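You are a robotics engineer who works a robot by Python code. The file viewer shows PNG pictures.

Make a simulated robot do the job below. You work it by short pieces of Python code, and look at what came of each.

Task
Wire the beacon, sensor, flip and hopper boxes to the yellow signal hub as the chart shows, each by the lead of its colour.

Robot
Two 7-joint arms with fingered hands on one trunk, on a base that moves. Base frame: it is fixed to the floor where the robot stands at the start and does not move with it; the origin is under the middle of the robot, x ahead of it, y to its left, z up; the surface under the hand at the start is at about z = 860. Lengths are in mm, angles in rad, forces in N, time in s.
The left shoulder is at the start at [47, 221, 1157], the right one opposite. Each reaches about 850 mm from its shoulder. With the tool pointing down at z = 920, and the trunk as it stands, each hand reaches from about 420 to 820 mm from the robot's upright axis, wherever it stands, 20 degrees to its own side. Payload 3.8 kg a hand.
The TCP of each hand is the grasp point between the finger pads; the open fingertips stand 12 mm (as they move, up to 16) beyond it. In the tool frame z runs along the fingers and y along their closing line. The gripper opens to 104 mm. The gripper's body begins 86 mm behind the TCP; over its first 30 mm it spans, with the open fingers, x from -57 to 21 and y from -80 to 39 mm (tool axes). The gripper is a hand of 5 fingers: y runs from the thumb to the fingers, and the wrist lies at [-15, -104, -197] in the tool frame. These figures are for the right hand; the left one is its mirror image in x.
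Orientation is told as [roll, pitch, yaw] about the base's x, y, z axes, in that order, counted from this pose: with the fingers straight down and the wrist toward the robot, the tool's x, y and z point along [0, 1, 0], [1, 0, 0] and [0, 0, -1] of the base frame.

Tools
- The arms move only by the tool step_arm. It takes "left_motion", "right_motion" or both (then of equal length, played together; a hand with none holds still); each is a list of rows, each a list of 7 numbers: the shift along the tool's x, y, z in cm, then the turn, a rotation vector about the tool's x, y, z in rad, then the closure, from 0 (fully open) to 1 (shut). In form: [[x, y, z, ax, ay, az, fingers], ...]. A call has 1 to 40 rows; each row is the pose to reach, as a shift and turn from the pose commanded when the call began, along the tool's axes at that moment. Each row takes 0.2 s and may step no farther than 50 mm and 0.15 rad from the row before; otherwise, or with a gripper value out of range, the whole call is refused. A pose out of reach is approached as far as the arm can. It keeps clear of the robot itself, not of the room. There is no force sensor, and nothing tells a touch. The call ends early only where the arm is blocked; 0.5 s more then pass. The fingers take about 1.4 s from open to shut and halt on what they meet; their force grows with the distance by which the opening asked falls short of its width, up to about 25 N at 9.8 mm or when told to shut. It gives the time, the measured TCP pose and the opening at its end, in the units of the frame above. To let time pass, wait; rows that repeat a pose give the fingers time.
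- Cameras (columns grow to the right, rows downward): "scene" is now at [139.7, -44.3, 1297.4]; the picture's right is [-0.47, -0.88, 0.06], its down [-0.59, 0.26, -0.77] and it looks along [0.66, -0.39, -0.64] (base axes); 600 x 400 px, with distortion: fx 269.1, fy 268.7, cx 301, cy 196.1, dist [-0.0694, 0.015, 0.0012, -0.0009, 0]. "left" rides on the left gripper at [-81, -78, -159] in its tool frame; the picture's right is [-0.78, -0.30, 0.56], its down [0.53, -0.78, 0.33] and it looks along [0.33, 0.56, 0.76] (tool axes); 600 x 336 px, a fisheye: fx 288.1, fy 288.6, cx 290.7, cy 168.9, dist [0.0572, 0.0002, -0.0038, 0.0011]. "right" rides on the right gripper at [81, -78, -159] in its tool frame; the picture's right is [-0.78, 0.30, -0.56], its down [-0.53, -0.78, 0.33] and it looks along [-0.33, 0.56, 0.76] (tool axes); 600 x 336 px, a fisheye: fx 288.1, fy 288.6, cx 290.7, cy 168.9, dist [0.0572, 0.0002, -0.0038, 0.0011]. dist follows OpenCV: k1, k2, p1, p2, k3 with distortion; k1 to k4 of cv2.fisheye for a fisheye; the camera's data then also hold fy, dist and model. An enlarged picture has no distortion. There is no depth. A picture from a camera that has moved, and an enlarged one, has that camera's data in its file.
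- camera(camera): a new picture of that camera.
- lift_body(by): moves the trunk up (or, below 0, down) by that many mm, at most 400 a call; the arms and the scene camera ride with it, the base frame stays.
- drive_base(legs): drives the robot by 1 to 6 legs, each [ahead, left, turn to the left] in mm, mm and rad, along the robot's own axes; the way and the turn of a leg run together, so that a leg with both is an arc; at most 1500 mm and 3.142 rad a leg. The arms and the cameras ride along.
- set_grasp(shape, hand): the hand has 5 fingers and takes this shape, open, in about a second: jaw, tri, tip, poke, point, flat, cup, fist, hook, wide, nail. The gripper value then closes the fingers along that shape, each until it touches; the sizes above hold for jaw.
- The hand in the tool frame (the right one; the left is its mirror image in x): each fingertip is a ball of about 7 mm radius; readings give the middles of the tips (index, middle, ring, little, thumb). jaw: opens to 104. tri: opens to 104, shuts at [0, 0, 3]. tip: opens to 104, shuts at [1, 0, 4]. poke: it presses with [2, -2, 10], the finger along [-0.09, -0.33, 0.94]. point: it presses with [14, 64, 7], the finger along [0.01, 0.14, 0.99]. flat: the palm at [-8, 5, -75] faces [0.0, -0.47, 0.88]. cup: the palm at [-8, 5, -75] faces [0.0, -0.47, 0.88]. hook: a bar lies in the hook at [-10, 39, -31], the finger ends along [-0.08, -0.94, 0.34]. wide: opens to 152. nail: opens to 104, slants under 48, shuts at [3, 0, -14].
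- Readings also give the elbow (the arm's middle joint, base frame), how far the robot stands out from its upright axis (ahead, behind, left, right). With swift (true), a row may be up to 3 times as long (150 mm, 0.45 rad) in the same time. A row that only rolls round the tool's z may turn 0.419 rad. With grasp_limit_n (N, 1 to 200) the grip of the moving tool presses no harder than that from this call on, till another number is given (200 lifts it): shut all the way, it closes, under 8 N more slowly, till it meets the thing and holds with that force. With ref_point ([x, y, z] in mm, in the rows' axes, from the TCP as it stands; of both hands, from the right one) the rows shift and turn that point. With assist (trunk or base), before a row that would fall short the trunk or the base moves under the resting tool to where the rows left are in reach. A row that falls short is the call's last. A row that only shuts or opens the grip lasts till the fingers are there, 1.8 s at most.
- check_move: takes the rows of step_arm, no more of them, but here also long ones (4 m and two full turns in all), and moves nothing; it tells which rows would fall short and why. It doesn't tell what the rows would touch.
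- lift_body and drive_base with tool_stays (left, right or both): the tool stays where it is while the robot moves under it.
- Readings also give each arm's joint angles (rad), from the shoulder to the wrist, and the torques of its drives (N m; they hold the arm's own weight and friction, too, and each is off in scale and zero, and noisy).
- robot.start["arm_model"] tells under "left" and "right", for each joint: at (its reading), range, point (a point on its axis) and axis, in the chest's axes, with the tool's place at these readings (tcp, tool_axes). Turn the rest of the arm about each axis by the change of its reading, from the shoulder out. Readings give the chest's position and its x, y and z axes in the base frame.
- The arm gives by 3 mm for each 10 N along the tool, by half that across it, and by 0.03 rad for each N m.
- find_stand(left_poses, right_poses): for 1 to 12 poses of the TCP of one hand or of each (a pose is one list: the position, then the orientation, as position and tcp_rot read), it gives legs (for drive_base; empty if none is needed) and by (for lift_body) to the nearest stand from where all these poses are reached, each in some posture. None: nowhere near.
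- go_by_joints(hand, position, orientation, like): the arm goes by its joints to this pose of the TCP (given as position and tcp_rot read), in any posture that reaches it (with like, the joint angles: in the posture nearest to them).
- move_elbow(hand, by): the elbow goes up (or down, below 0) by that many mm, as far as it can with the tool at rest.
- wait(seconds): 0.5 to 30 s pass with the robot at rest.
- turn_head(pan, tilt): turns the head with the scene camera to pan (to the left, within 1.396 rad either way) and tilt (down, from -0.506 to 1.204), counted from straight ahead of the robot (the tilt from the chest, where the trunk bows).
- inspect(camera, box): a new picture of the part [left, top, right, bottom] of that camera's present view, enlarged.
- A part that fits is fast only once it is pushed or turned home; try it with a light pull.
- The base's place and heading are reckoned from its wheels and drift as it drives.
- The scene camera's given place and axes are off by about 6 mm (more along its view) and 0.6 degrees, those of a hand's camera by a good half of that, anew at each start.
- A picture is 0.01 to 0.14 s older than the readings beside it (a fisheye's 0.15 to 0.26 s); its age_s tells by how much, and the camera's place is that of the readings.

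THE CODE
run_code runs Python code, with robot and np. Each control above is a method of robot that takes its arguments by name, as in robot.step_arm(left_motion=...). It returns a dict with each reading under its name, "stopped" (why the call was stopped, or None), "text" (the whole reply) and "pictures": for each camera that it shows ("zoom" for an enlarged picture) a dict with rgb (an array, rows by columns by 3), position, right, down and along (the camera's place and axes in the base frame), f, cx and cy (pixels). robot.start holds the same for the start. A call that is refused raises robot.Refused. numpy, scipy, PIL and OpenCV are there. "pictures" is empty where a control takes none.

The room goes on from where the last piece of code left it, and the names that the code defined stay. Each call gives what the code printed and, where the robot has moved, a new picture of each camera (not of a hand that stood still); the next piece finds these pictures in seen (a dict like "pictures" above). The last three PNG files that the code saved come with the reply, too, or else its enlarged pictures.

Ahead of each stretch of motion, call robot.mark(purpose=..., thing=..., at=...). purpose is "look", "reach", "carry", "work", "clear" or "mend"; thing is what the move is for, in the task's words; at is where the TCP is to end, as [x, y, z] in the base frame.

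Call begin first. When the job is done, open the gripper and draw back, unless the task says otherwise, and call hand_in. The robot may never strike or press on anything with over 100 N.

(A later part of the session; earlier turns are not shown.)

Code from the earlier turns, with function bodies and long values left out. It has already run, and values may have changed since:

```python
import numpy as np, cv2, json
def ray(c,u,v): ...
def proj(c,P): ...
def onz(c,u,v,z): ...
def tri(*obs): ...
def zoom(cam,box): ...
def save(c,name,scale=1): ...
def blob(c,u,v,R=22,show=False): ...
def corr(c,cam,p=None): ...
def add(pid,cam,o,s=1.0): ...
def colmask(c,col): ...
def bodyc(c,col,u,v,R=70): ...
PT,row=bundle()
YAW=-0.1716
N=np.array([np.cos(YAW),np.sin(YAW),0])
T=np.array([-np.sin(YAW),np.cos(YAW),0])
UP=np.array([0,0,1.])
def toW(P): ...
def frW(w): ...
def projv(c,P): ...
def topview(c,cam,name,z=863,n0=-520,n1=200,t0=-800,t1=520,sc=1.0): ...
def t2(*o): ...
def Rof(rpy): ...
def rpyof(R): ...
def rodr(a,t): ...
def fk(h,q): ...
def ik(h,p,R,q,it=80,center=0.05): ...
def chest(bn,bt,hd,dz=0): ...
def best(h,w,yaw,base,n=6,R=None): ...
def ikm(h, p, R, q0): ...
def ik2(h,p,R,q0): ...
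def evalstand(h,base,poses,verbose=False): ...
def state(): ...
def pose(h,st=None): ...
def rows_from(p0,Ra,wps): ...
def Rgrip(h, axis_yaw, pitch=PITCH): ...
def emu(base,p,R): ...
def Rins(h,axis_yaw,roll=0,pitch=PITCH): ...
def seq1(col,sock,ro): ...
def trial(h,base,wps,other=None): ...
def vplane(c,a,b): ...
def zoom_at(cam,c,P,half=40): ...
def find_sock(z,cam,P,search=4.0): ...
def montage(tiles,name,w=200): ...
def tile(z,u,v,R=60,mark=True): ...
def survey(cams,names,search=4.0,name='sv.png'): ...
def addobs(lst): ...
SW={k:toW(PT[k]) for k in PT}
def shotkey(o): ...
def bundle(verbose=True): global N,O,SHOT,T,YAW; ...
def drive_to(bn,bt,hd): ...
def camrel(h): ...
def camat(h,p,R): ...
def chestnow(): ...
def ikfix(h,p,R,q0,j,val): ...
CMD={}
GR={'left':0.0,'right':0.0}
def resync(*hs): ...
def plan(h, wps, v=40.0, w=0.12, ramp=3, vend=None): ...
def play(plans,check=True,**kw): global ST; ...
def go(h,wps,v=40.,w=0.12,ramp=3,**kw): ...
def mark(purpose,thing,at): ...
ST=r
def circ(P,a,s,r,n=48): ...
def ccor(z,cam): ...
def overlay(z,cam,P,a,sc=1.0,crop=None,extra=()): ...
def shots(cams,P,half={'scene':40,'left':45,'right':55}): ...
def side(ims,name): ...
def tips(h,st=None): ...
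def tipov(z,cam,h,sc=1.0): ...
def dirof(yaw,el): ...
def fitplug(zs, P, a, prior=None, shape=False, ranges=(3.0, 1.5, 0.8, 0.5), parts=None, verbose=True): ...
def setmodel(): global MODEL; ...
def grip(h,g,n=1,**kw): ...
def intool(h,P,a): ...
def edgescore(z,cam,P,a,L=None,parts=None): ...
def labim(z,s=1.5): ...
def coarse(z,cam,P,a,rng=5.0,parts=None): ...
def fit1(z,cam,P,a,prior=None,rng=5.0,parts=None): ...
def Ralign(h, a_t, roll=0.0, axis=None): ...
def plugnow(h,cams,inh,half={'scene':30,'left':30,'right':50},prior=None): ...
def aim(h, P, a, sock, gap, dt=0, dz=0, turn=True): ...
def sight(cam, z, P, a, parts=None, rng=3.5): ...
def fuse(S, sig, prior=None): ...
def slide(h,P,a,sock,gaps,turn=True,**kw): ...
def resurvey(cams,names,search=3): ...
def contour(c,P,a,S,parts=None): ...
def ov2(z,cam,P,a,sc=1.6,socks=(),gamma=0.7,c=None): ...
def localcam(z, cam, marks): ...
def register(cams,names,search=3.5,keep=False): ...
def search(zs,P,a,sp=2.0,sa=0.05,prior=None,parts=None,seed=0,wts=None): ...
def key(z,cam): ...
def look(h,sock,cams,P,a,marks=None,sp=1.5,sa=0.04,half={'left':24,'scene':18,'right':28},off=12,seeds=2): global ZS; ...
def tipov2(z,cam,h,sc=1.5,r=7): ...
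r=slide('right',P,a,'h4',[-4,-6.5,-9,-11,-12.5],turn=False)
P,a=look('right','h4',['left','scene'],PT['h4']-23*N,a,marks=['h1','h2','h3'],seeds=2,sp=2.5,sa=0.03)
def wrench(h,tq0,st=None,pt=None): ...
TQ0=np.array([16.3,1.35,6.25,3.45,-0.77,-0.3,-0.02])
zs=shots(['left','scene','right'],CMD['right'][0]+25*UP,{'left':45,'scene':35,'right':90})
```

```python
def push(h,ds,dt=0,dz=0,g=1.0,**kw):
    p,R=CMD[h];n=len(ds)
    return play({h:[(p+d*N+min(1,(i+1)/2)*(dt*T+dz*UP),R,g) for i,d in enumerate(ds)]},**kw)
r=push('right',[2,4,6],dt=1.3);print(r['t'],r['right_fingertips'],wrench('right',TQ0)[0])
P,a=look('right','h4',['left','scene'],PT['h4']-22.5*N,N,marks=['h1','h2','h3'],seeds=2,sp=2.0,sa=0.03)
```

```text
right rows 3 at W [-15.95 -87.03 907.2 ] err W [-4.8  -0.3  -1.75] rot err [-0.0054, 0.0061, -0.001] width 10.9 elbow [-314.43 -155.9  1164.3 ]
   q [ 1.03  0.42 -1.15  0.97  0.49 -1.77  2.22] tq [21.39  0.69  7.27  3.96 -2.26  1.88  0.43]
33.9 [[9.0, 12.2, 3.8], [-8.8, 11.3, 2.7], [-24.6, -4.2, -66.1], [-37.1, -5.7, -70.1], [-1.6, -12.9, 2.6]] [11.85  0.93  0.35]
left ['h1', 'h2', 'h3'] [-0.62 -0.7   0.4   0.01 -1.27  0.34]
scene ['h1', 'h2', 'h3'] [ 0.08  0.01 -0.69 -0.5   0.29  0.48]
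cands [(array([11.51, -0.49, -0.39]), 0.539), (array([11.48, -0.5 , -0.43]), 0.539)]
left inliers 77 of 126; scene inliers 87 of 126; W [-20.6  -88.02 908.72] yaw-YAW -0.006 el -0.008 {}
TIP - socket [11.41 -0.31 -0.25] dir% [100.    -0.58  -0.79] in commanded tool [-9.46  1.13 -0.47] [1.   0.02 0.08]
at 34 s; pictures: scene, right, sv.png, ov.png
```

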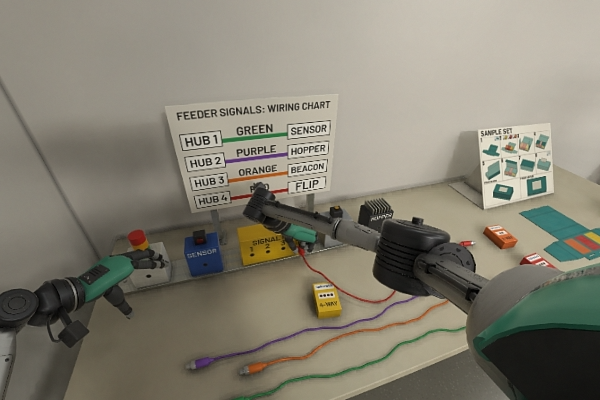

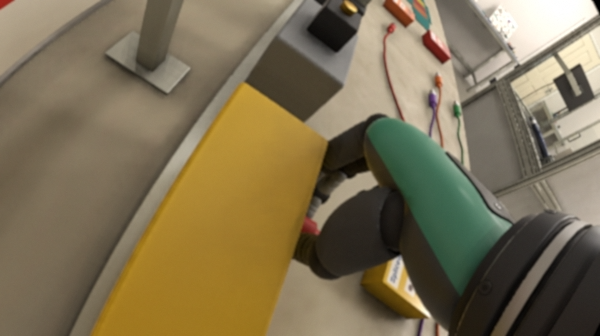

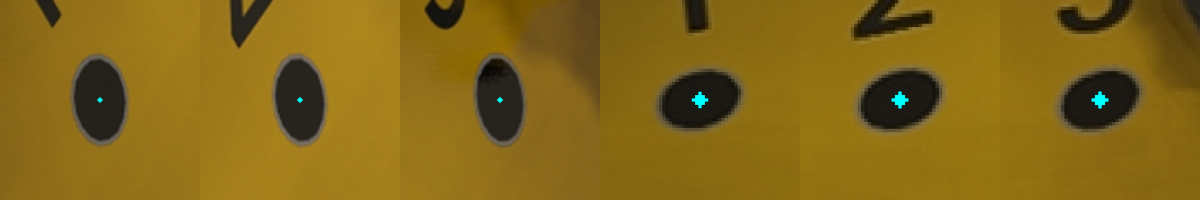

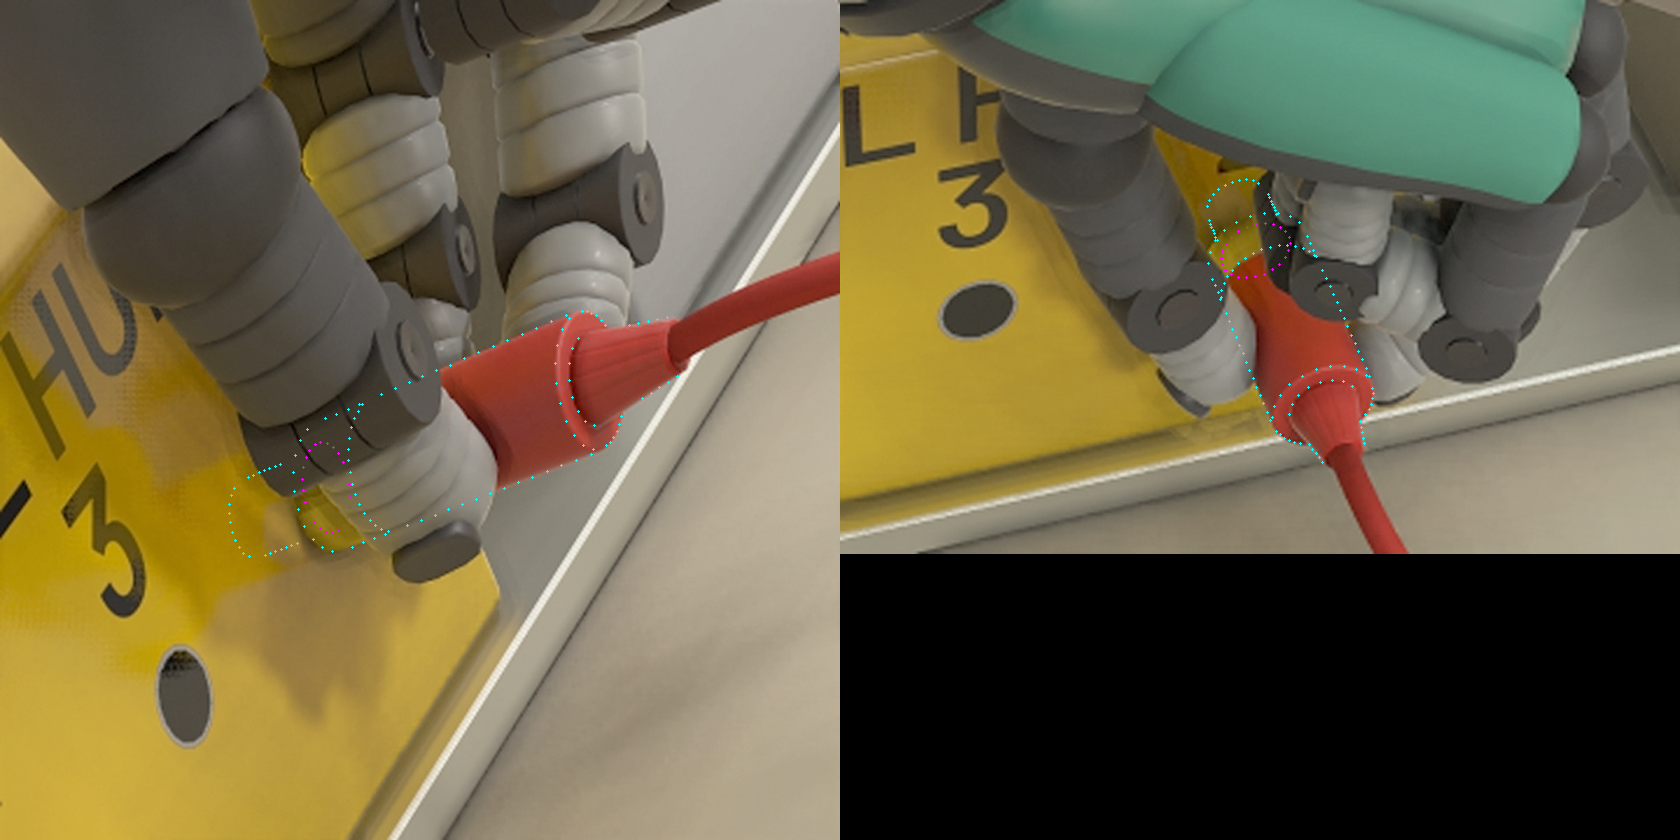

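```python
mark('work','light pull on the red plug in hub socket 4',CMD['right'][0]-10.5*N)
r=push('right',[-4,-8,-10.5]);print(r['t'],r['right_fingertips'],wrench('right',TQ0)[0])
P,a=look('right','h4',['left','scene'],P,a,marks=['h1','h2','h3'],seeds=1,sp=1.5,sa=0.03)
```

```text
right rows 3 at W [-20.39 -86.59 906.5 ] err W [ 1.26  0.14 -2.45] rot err [-0.0032, -0.0019, 0.0031] width 11.7 elbow [-319.64 -163.82 1163.3 ]
   q [ 1.01  0.45 -1.15  1.03  0.49 -1.79  2.24] tq [15.13  1.72  6.1   3.27 -0.38 -0.73 -0.04]
34.9 [[9.0, 12.2, 3.8], [-8.8, 11.3, 2.7], [-24.6, -4.2, -66.1], [-37.1, -5.7, -70.1], [2.9, -12.9, 3.2]] [-2.33 -0.29 -0.46]
left ['h1', 'h2', 'h3'] [-0.74 -0.53  0.4  -0.14 -1.17  0.73]
scene ['h1', 'h2', 'h3'] [ 0.09 -0.03 -0.72 -0.47  0.43  0.88]
cands [(array([10.94, -0.3 , -0.91]), 0.531)]
left inliers 69 of 126; scene inliers 76 of 126; W [-21.07 -86.23 908.78] yaw-YAW -0.062 el -0.019 {}
TIP - socket [10.87 -0.31 -0.55] dir% [99.79 -6.18 -1.9 ] in commanded tool [ 0.57 -0.49  0.2 ] [0.99 0.08 0.09]
at 35 s; pictures: scene, right, sv.png, ov.png
```

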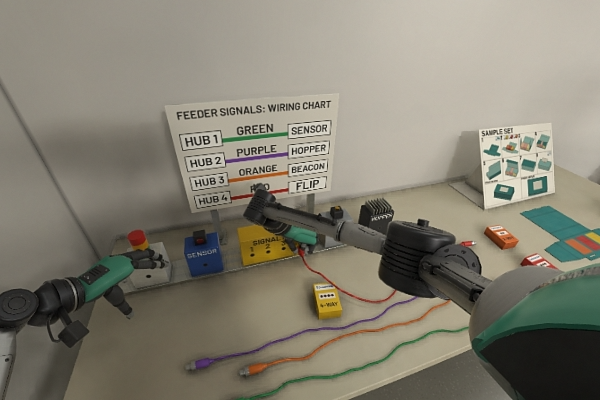

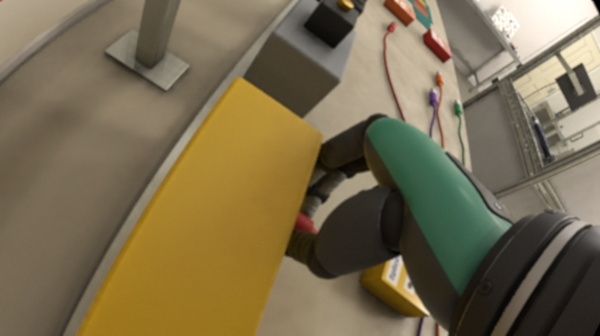

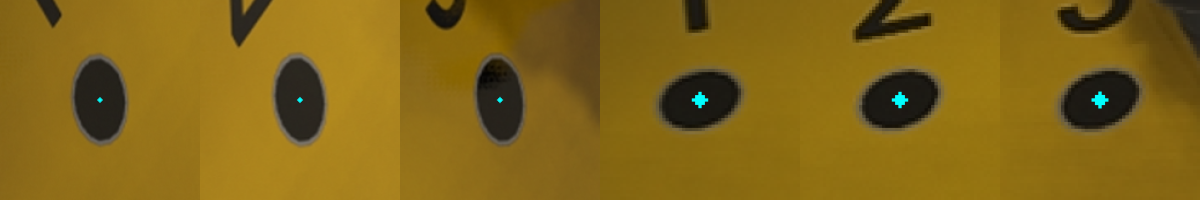

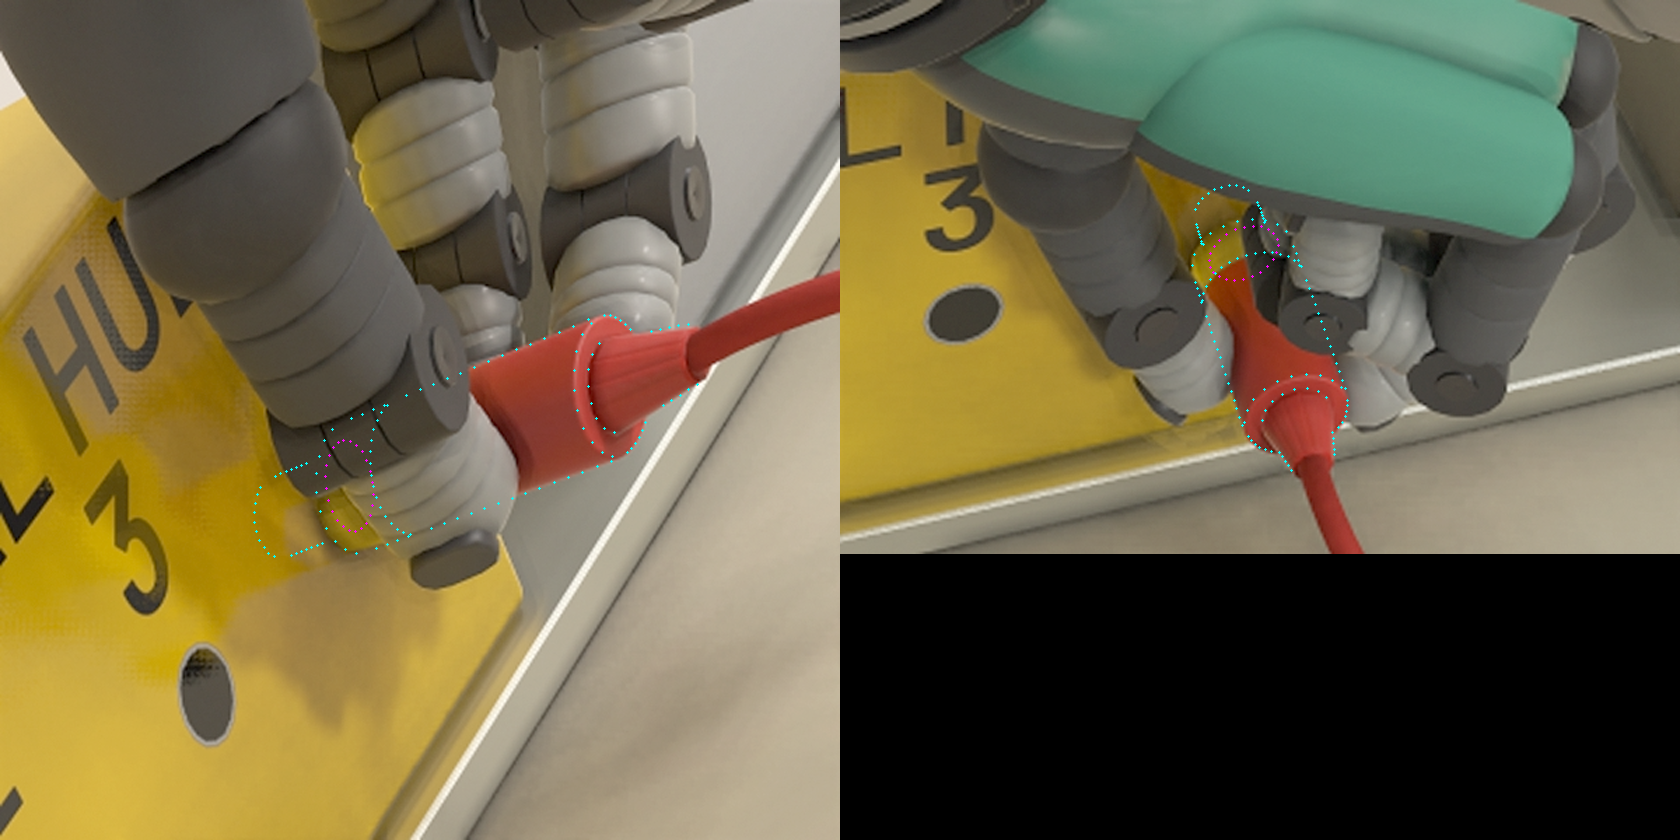

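```python
p,R=CMD['right']
def ontool(c,u,v,xt,h='right'):
    p,R=CMD[h];o,d=ray(c,u,v);o=R.T@(o-p);d=R.T@d;return o+d*(xt-o[0])/d[0]
cL=ccor(ZS['left'],'left')
for xt in (-16,-18): print('middle DIP',ontool(cL,695/1.4,198/1.4,xt),'index DIP',ontool(cL,516/1.4,237/1.4,xt+17.5),'thumb IP',ontool(cL,443/1.4,350/1.4,xt+8))
r=push('right',[-1.5,-3],dt=-1.0);print(r['t'],wrench('right',TQ0)[0])
P,a=look('right','h4',['left','scene'],P,a,marks=['h1','h2','h3'],seeds=1,sp=1.5,sa=0.03)
zs=shots(['left'],CMD['right'][0]+25*UP-30*T,{'left':35});ZW=zs['left'];save(ZW,'raw.png',1.3)
```

```text
middle DIP [-16.    21.91  -9.05] index DIP [  1.5   16.87 -14.36] thumb IP [ -8.   -26.11 -22.71]
middle DIP [-18.    17.19 -11.02] index DIP [ -0.5   12.62 -16.1 ] thumb IP [-10.   -30.12 -24.45]
right rows 2 at W [-21.95 -86.36 907.  ] err W [ 2.69  1.37 -1.95] rot err [-0.0012, -0.0018, 0.0051] width 11.4 elbow [-321.77 -167.85 1161.6 ]
   q [ 1.    0.46 -1.14  1.06  0.49 -1.79  2.25] tq [13.42  2.57  5.73  2.91 -0.09 -1.57 -0.1 ]
35.6 [-5.99 -1.65 -0.07]
left ['h1', 'h2', 'h3'] [-0.76 -0.65  0.3   0.1  -1.01  0.74]
scene ['h1', 'h2', 'h3'] [ 0.1  -0.03 -0.76 -0.5   0.51  1.  ]
cands [(array([11.22, -1.16, -0.41]), 0.54)]
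left inliers 76 of 126; scene inliers 76 of 126; W [-20.67 -87.02 908.54] yaw-YAW -0.064 el -0.008 {}
TIP - socket [11.27 -1.18 -0.43] dir% [99.79 -6.43 -0.8 ] in commanded tool [ 3.95 -0.65  0.7 ] [0.99 0.08 0.08]
Traceback (most recent call last):
  File "code62", line 9, in <module>
    zs=shots(['left'],CMD['right'][0]+25*UP-30*T,{'left':35});ZW=zs['left'];save(ZW,'raw.png',1.3)
                                                                 ~~^^^^^^^^
KeyError: 'left'
at 36 s; pictures: scene, sv.png, ov.png
```

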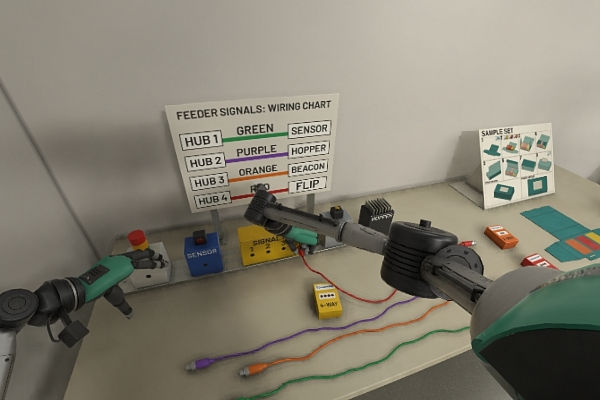

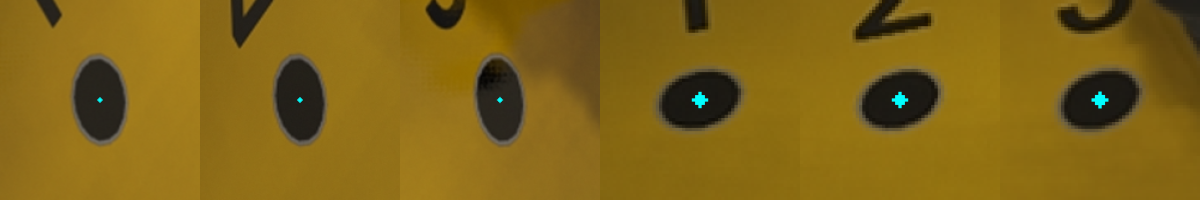

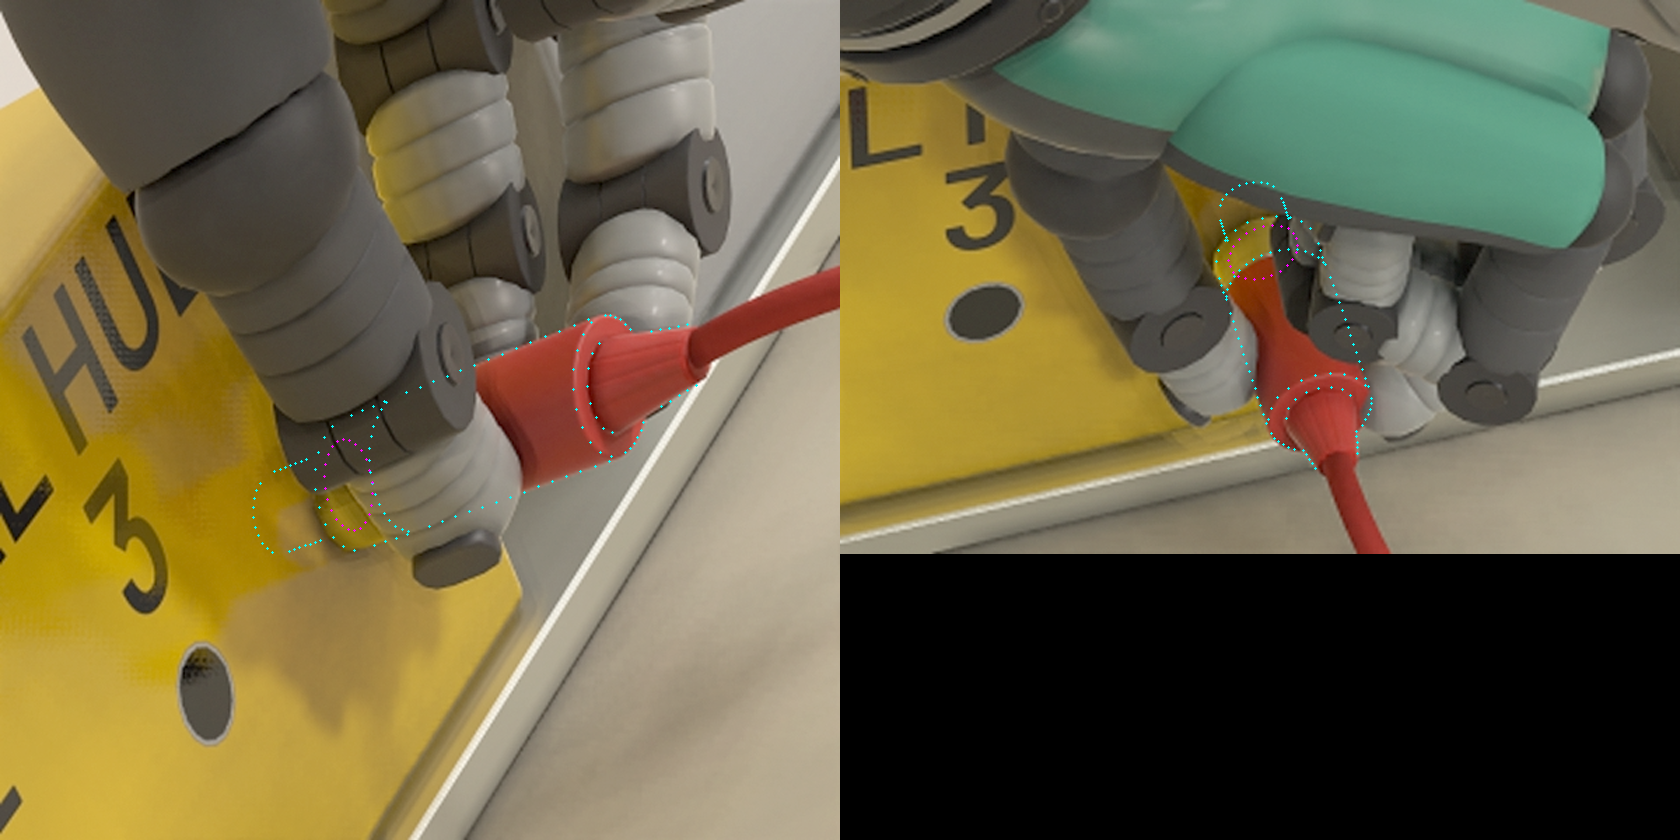

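```python
def release(h,back=3.0,g=0.74):
    p,R=CMD[h]
    return [(p+back*N,R,0.88),(p+back*N,R,g),(p+back*N,R,g)]
def chain(h,pre,wps,**kw):
    old,og=CMD[h],GR[h];CMD[h]=(pre[-1][0],pre[-1][1]);GR[h]=pre[-1][2]
    pl=plan(h,wps,**kw);CMD[h],GR[h]=old,og
    return pre+pl
PITCH=0.05
Rp=Rgrip('right',YAW+np.pi/2,PITCH)
p,R=CMD['right']
mark('clear','red lead plug in hub socket 4',p+60*UP-12*N)
r=play({'right':chain('right',release('right'),[(p+30*UP,R,0.74),(p+60*UP-12*N,R,0.72)],v=30,ramp=2)})
hov=frW([SW['purpleL'][0],SW['purpleL'][1],925])
mark('reach','purple lead, hub-end plug',PT['purpleL'])
r=go('right',[(frW([-130,20,990]),Rgrip('right',YAW+0.8,PITCH),0.68),(hov+35*UP-10*T,Rp,0.66),(hov,Rp,0.66)])
```

```text
right rows 7 at W [-38.23 -89.62 969.3 ] err W [-1.59 -1.89  0.35] rot err [-0.0053, 0.0001, 0.0021] width 29.6 elbow [-321.05 -192.8  1177.9 ]
   q [ 1.05  0.56 -1.12  1.28  0.55 -1.96  2.26] tq [16.16  1.18  7.03  3.33 -0.65 -0.27  0.03]
right rows 16 at W [-230.62  187.78  924.4 ] err W [ 1.93  0.62 -0.6 ] rot err [0.001, -0.0, -0.0021] width 35.3 elbow [-331.37 -166.39 1145.3 ]
   q [ 0.98  0.46 -1.55  1.94  0.33 -1.57  1.7 ] tq [11.26 -0.72  7.77  4.84 -0.96  0.19  0.02]
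at 42 s; pictures: scene, right
```

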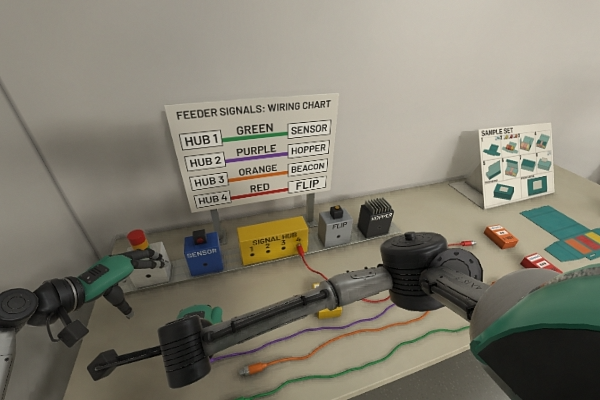

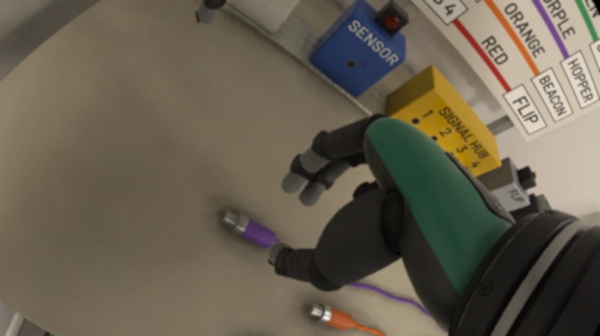

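```python
ZAX=871.7
def lying(h,P0,a0,others=(),marks=None,zfix=ZAX,rng=6):
    zs=shots([h],P0+6*a0,{h:45});z=zs[h]
    P,a=fit1(z,h,P0,a0,rng=rng)
    pt,at=intool(h,P,a);p,R=CMD[h]
    eye=p+R@intool(h,ccor(z,h)['position'],a)[0];Q=p+R@pt;b=R@at
    Qz=eye+(Q-eye)*(zfix-eye[2])/(Q[2]-eye[2])
    print(h,'by commanded pose',toW(Q),'at table height',toW(Qz),'yaw %.3f el %.3f'%(np.arctan2(b@T,b@N),np.arcsin(b[2])))
    ims=[ov2(z,h,P,a,sc=1.1)];res={h:(Q,b,Qz)}
    if others:
        if marks: register(others,marks)
        for cam,z in shots(others,P0+5*a0,{'left':40,'right':40,'scene':22}).items():
            P2,a2=fit1(z,cam,Qz,b,prior=lambda P,a:np.r_[(P[2]-zfix)/0.2,a[2]/0.02],rng=rng);res[cam]=(P2,a2,P2);ims.append(ov2(z,cam,P2,a2,sc=1.1))
    side(ims,'ov.png');return res
res=lying('right',PT['purpleL'],T,['left'],['sensor','h1','h2','h3'])
```

```text
right inliers 97 of 100; W [-231.15  187.32  870.7 ] yaw-YAW 1.569 el 0.007 {}
right by commanded pose [-233.08  186.65  871.3 ] at table height [-233.23  186.79  871.7 ] yaw 1.571 el 0.006
left ['sensor', 'h1', 'h2', 'h3'] [ 0.43 -0.43  1.26 -0.53  0.13  1.32]
left inliers 93 of 100; W [-232.03  188.23  871.43] yaw-YAW 1.566 el -0.003 {}
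at 42 s; pictures: sv.png, ov.png
```

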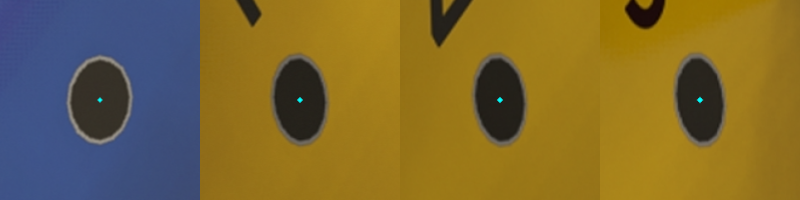

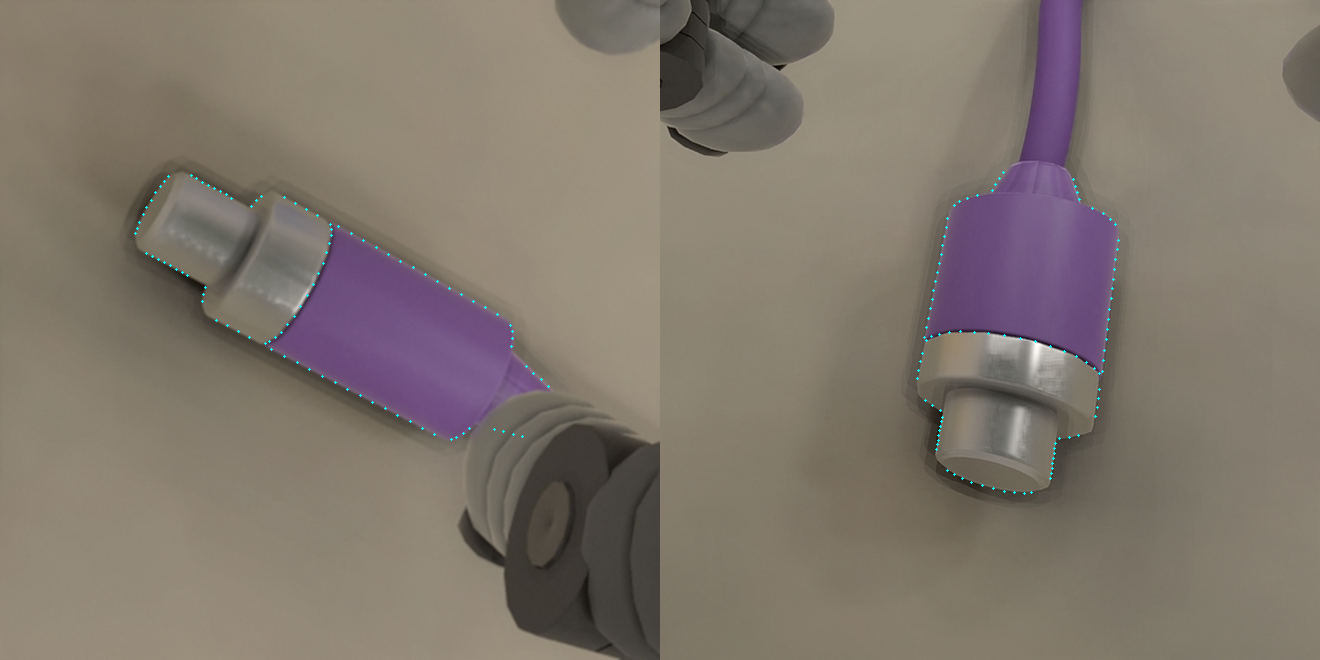

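```python
p,R=CMD['right']
zh=shots(['right','left'],p+R@[12,35,-25],{'right':50,'left':70})
side([(255*(z['rgb']/255.)**0.55).astype(np.uint8) for z in zh.values()],'raw.png')
```

```text
at 42 s; pictures: raw.png
```

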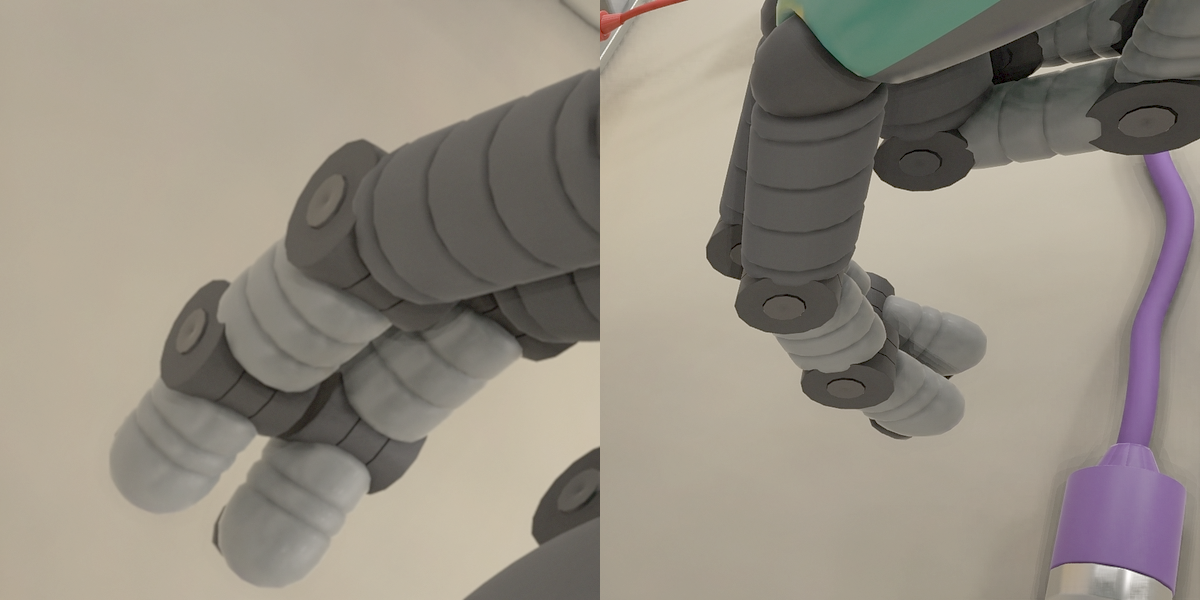

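```python
cr_,cl_=ccor(zh['right'],'right'),ccor(zh['left'],'left')
for nm,a_,b_ in [('DIP',(189,331),(246,388)),('PIP',(324,201),(184,308))]:
    Q,e=tri((cr_,*a_),(cl_,*b_));print(nm,intool('right',Q,N)[0],e)
print(ST['right_fingertips'])
```

```text
DIP [ 17.06  31.38 -12.71] [0.3, 0.3]
PIP [ 18.64  37.22 -37.15] [0.3, 0.3]
[[9.0, 25.0, 3.6], [-9.1, 24.1, 3.0], [-24.9, -6.8, -54.8], [-35.2, -9.5, -62.1], [-0.8, -25.1, 3.3]]
at 42 s; pictures: none, as the robot has not moved
```

```python
Pp=(res['right'][2]+res['left'][2])/2;ap=T.copy()
tq_h=np.array(ST['right_joint torques'])
Rg=Rins('right',np.arctan2(ap[1],ap[0]),roll=-0.03,pitch=0.05)
tgt=Pp-1.5*ap;tgt[2]=872.7
mark('reach','purple lead, hub-end plug',tgt)
r=go('right',[(tgt,Rg,0.72)],v=18,ramp=3)
print(r['right_fingertips'],wrench('right',tq_h))
register(['left'],['sensor','h1','h2','h3'])
zs=shots(['left','right'],CMD['right'][0]+5*T,{'left':55,'right':55})
side([tipov2(z,cam,'right',sc=1.3) for cam,z in zs.items()],'ov.png')
```

```text
right rows 5 at W [-232.37  186.76  872.3 ] err W [ 0.26  0.75 -0.4 ] rot err [-0.001, 0.0, -0.0042] width 29.9 elbow [-341.25 -161.02 1126.4 ]
   q [ 0.9   0.43 -1.61  1.84  0.2  -1.48  1.74] tq [ 9.73 -0.01  5.83  4.15 -0.48 -0.06 -0.03]
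[[9.6, 22.1, 4.0], [-8.6, 21.0, 3.8], [-25.1, -6.7, -55.7], [-36.7, -7.9, -62.2], [-0.6, -20.9, 3.3]] (array([-0.65, -1.13, -3.37]), array([ 0.13, -0.2 , -0.51,  0.07, -0.05, -0.02,  0.03]))
left ['sensor', 'h1', 'h2', 'h3'] [ 0.3  -0.64  1.07 -0.22  0.11  1.43]
at 43 s; pictures: scene, right, sv.png, ov.png
```

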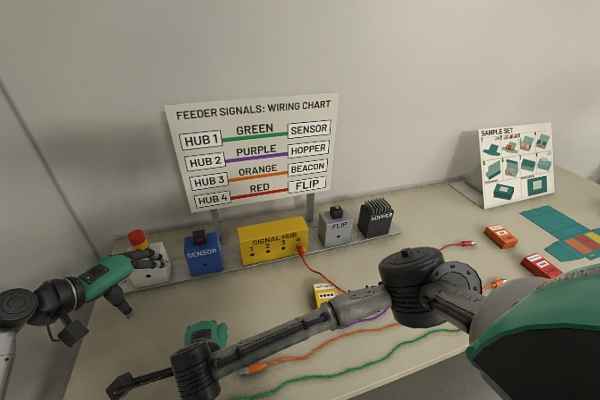

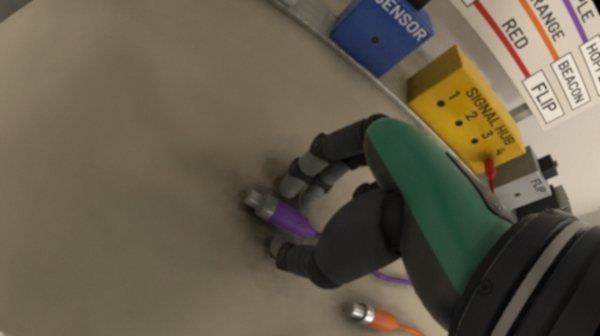

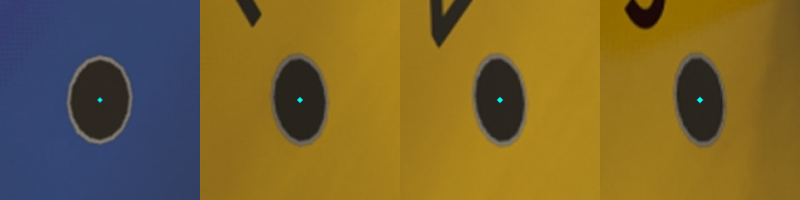

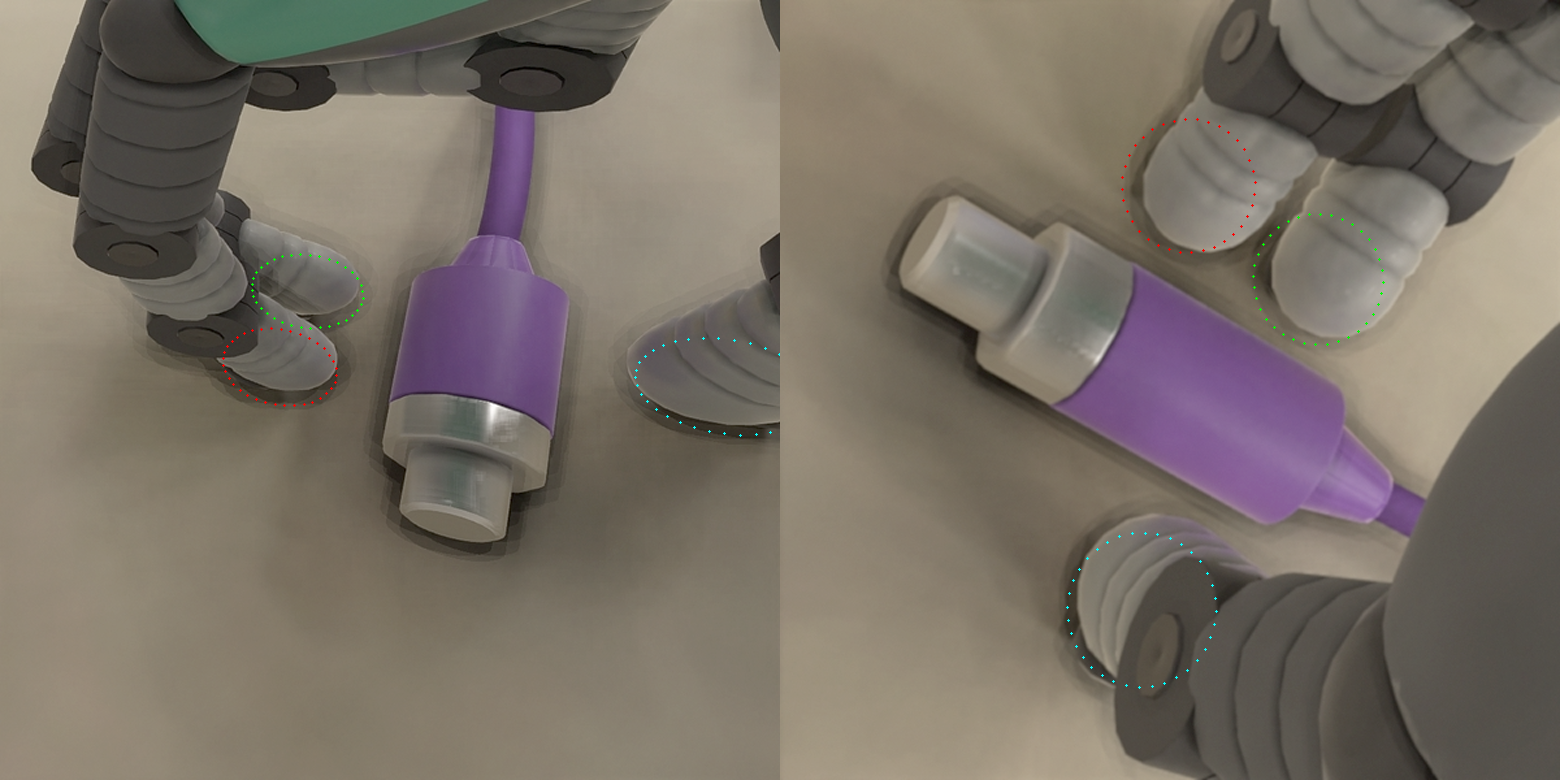

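```python
p,R=CMD['right']
r=play({'right':[(p,R,1.0)]},check=False,grasp_limit_n=14);print(r['t'],r['right_fingertips'],wrench('right',tq_h)[0])
def inhand(h,P0,a0,rng=4,name='ov.png'):
    z=shots([h],P0+9*a0,{h:50})[h];P,a=fit1(z,h,P0,a0,rng=rng)
    pt,at=intool(h,P,a);print('own camera: in tool',pt,np.round(at,3).tolist());side([ov2(z,h,P,a,sc=1.2)],name)
    return pt,at
INH=inhand('right',Pp,ap)
```

```text
right rows 1 at W [-232.62  187.02  872.6 ] err W [ 0.01  1.01 -0.1 ] rot err [0.003, 0.002, -0.004] width 7.9 elbow [-341.84 -163.46 1123.5 ]
   q [ 0.9   0.44 -1.6   1.84  0.2  -1.48  1.74] tq [ 9.65 -0.55  5.67  2.96 -0.81  0.02 -0.01]
44.9 [[8.5, 8.9, 3.5], [-8.8, 7.9, 3.6], [-24.8, -6.6, -57.8], [-36.0, -8.4, -64.1], [0.6, -15.9, 3.0]] [ 2.1  -0.04 -5.96]
right inliers 86 of 100; W [-236.59  188.7   868.65] yaw-YAW 1.538 el 0.006 {}
own camera: in tool [ 1.46 -4.09  3.92] [0.998, 0.029, 0.048]
at 45 s; pictures: scene, right, ov.png
```

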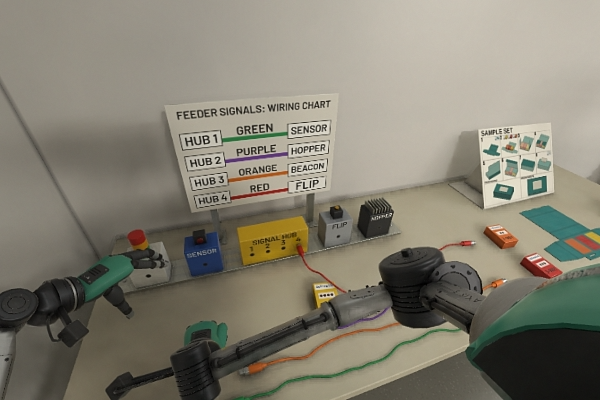

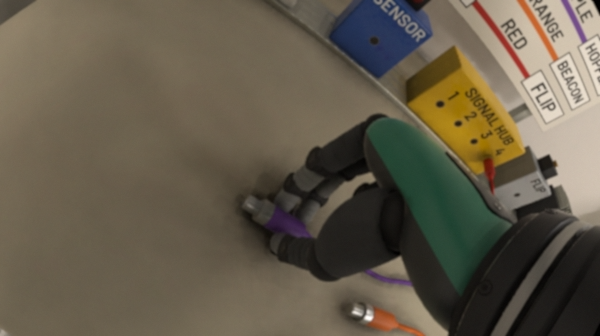

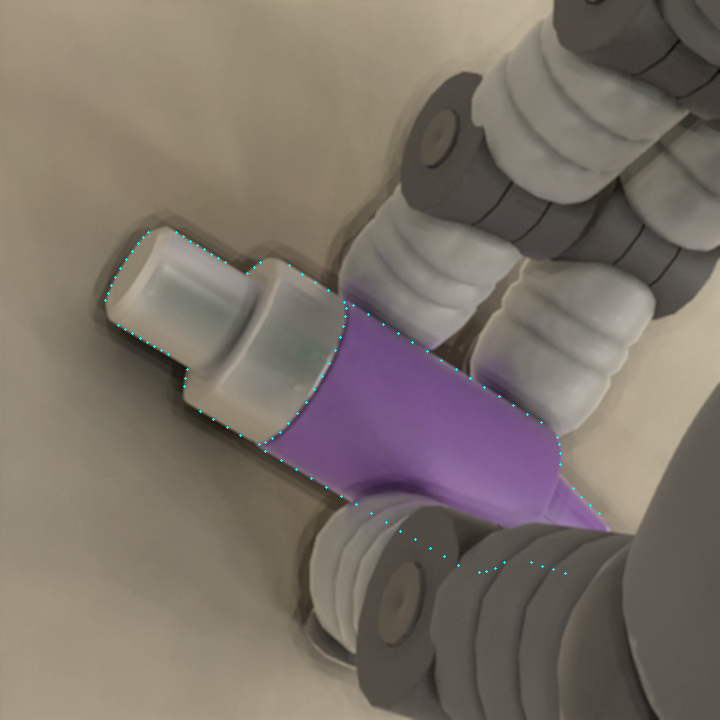

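```python
def prepose(h,inh,sock,gap,roll=0.0):
    R=Ralign(h,inh[1],roll);return PT[sock]-gap*N-R@(inh[0]+32*inh[1]),R
inh=(np.array([1.2,-0.8,3.0]),np.array([0.998,0.0,0.05])/np.linalg.norm([0.998,0,0.05]))
p1,R1=prepose('right',inh,'h2',6)
p,R=CMD['right']
mark('carry','purple lead plug to hub socket 2',p1)
r=go('right',[(p+70*UP-8*T,R,1),(frW([-150,70,985]),Rgrip('right',YAW+0.6,PITCH),1),(p1-45*N+14*UP,R1,1),(p1-14*N,R1,1),(p1,R1,1)],v=35);print(r['t'],r['right_fingertips'])
TQ0=np.array(ST['right_joint torques'])
P,a=look('right','h2',['left','scene'],PT['h2']-38*N,N,marks=['sensor','h1','h3'],seeds=2,sp=2,sa=0.05)
```

```text
right rows 18 at W [-39.55  -1.22 910.6 ] err W [-0.22 -0.42 -1.04] rot err [-0.001, -0.0019, 0.0037] width 7.5 elbow [-308.46 -107.24 1175.5 ]
   q [ 1.1   0.28 -1.27  0.94  0.62 -1.84  2.36] tq [16.95 -0.6   5.85  2.97 -0.67 -0.43  0.02]
49.6 [[7.8, 8.8, 3.6], [-8.8, 7.9, 3.6], [-25.8, -4.1, -65.7], [-36.6, -4.6, -70.9], [0.2, -14.8, 3.3]]
left ['sensor', 'h1'] [-0.34  0.53  0.09 -0.82 -0.03  1.73]
scene ['sensor', 'h1'] [ 0.01  0.11 -0.08 -0.31 -0.07 -0.31]
cands [(array([-4.58, -0.01,  1.95]), 0.568), (array([-4.59,  0.02,  1.97]), 0.568)]
left inliers 94 of 126; scene inliers 76 of 126; W [-36.54   1.38 909.93] yaw-YAW -0.042 el 0.024 {}
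TIP - socket [-4.59  0.03  1.98] dir% [99.88 -4.19  2.37] in commanded tool [ 2.7  -2.18  1.85] [1.   0.04 0.03]
at 50 s; pictures: scene, right, sv.png, ov.png
```

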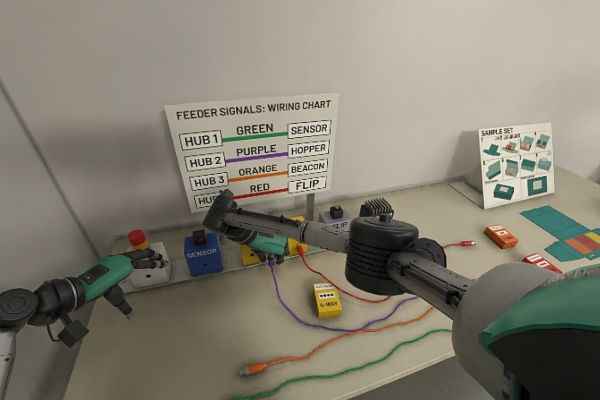

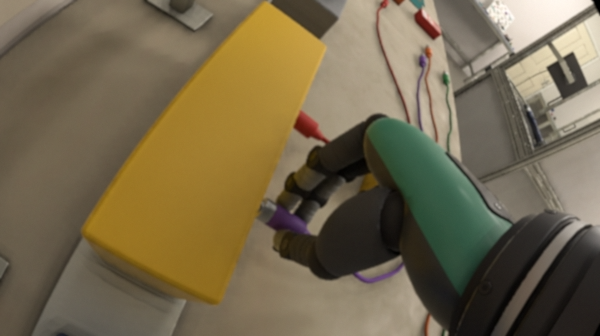

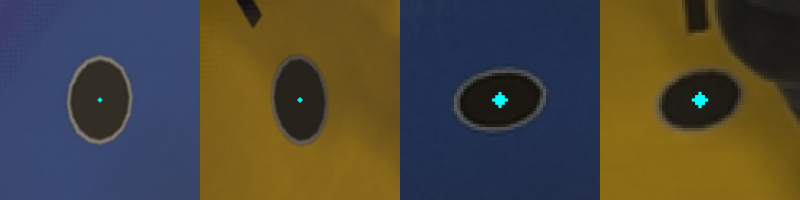

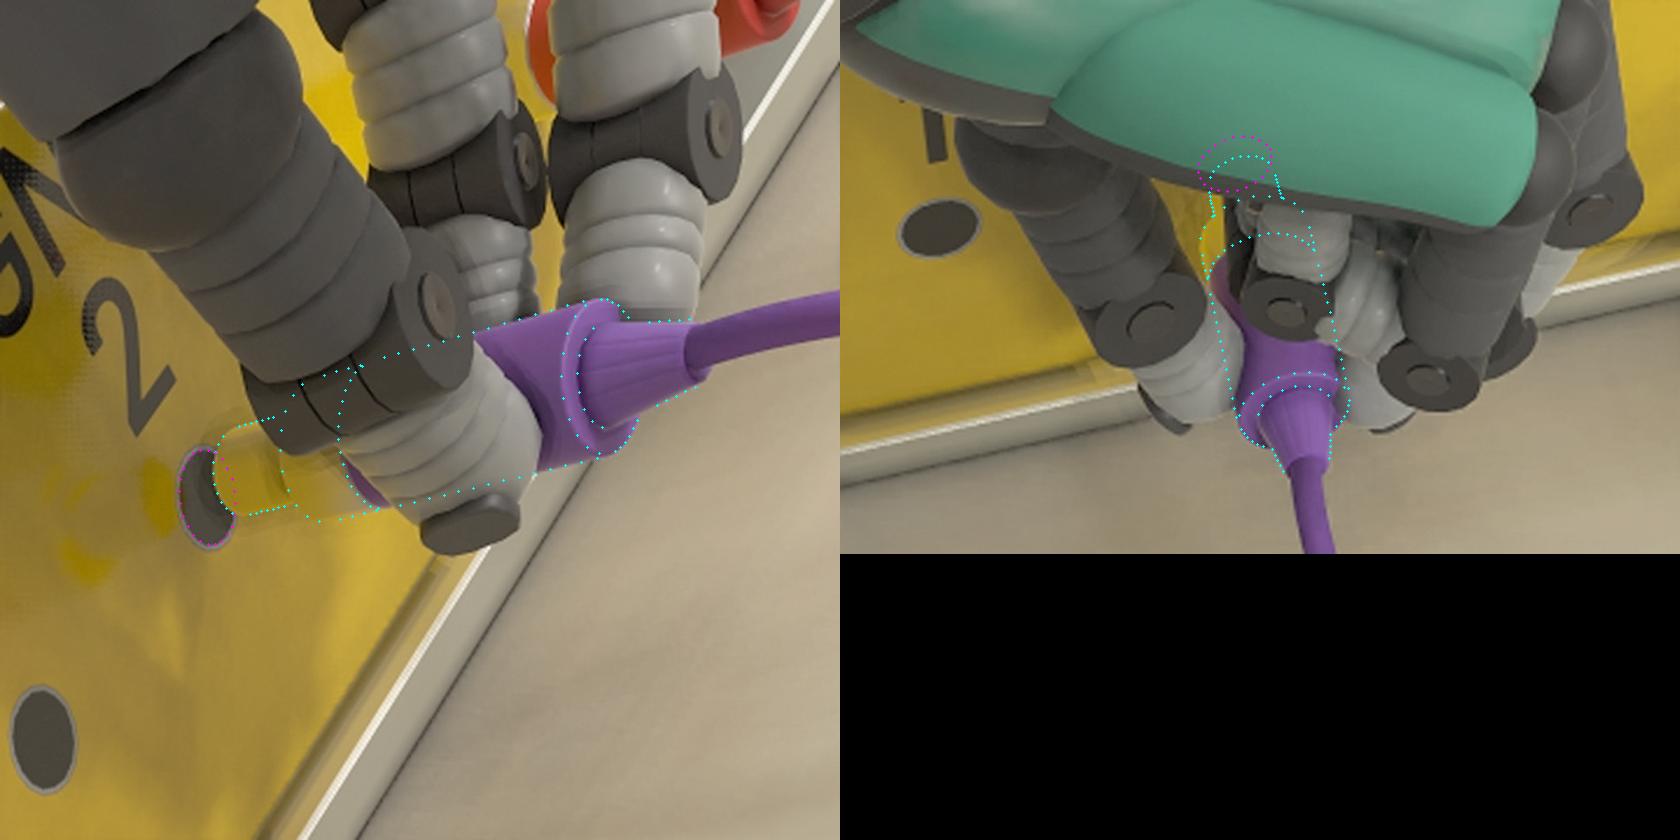

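```python
r=slide('right',P,a,'h2',[3.0,1.3],turn=0.7);print(r['t'])
P,a=look('right','h2',['left','scene'],PT['h2']-33.3*N,N,marks=['sensor','h1'],seeds=1,sp=1.2,sa=0.03)
```

```text
right rows 2 at W [-35.97  -2.52 908.9 ] err W [ 0.01 -0.67 -1.33] rot err [-0.0062, -0.0017, -0.0007] width 7.5 elbow [-302.9  -107.68 1176.5 ]
   q [ 1.1   0.27 -1.28  0.91  0.62 -1.83  2.32] tq [17.15 -0.76  5.49  2.81 -0.77 -0.3  -0.04]
50.2
left ['sensor', 'h1'] [-0.28  0.31  0.09 -0.6   0.07  1.97]
scene ['sensor', 'h1'] [-0.02  0.15  0.06 -0.32 -0.07 -0.3 ]
cands [(array([-3.14, -0.45,  0.72]), 0.599)]
left inliers 87 of 126; scene inliers 75 of 126; W [-35.2    0.24 909.26] yaw-YAW -0.021 el 0.005 {}
TIP - socket [-3.23 -0.43  0.72] dir% [99.98 -2.08  0.5 ] in commanded tool [ 0.8  -2.07  0.99] [1.   0.05 0.03]
at 50 s; pictures: scene, sv.png, ov.png
```

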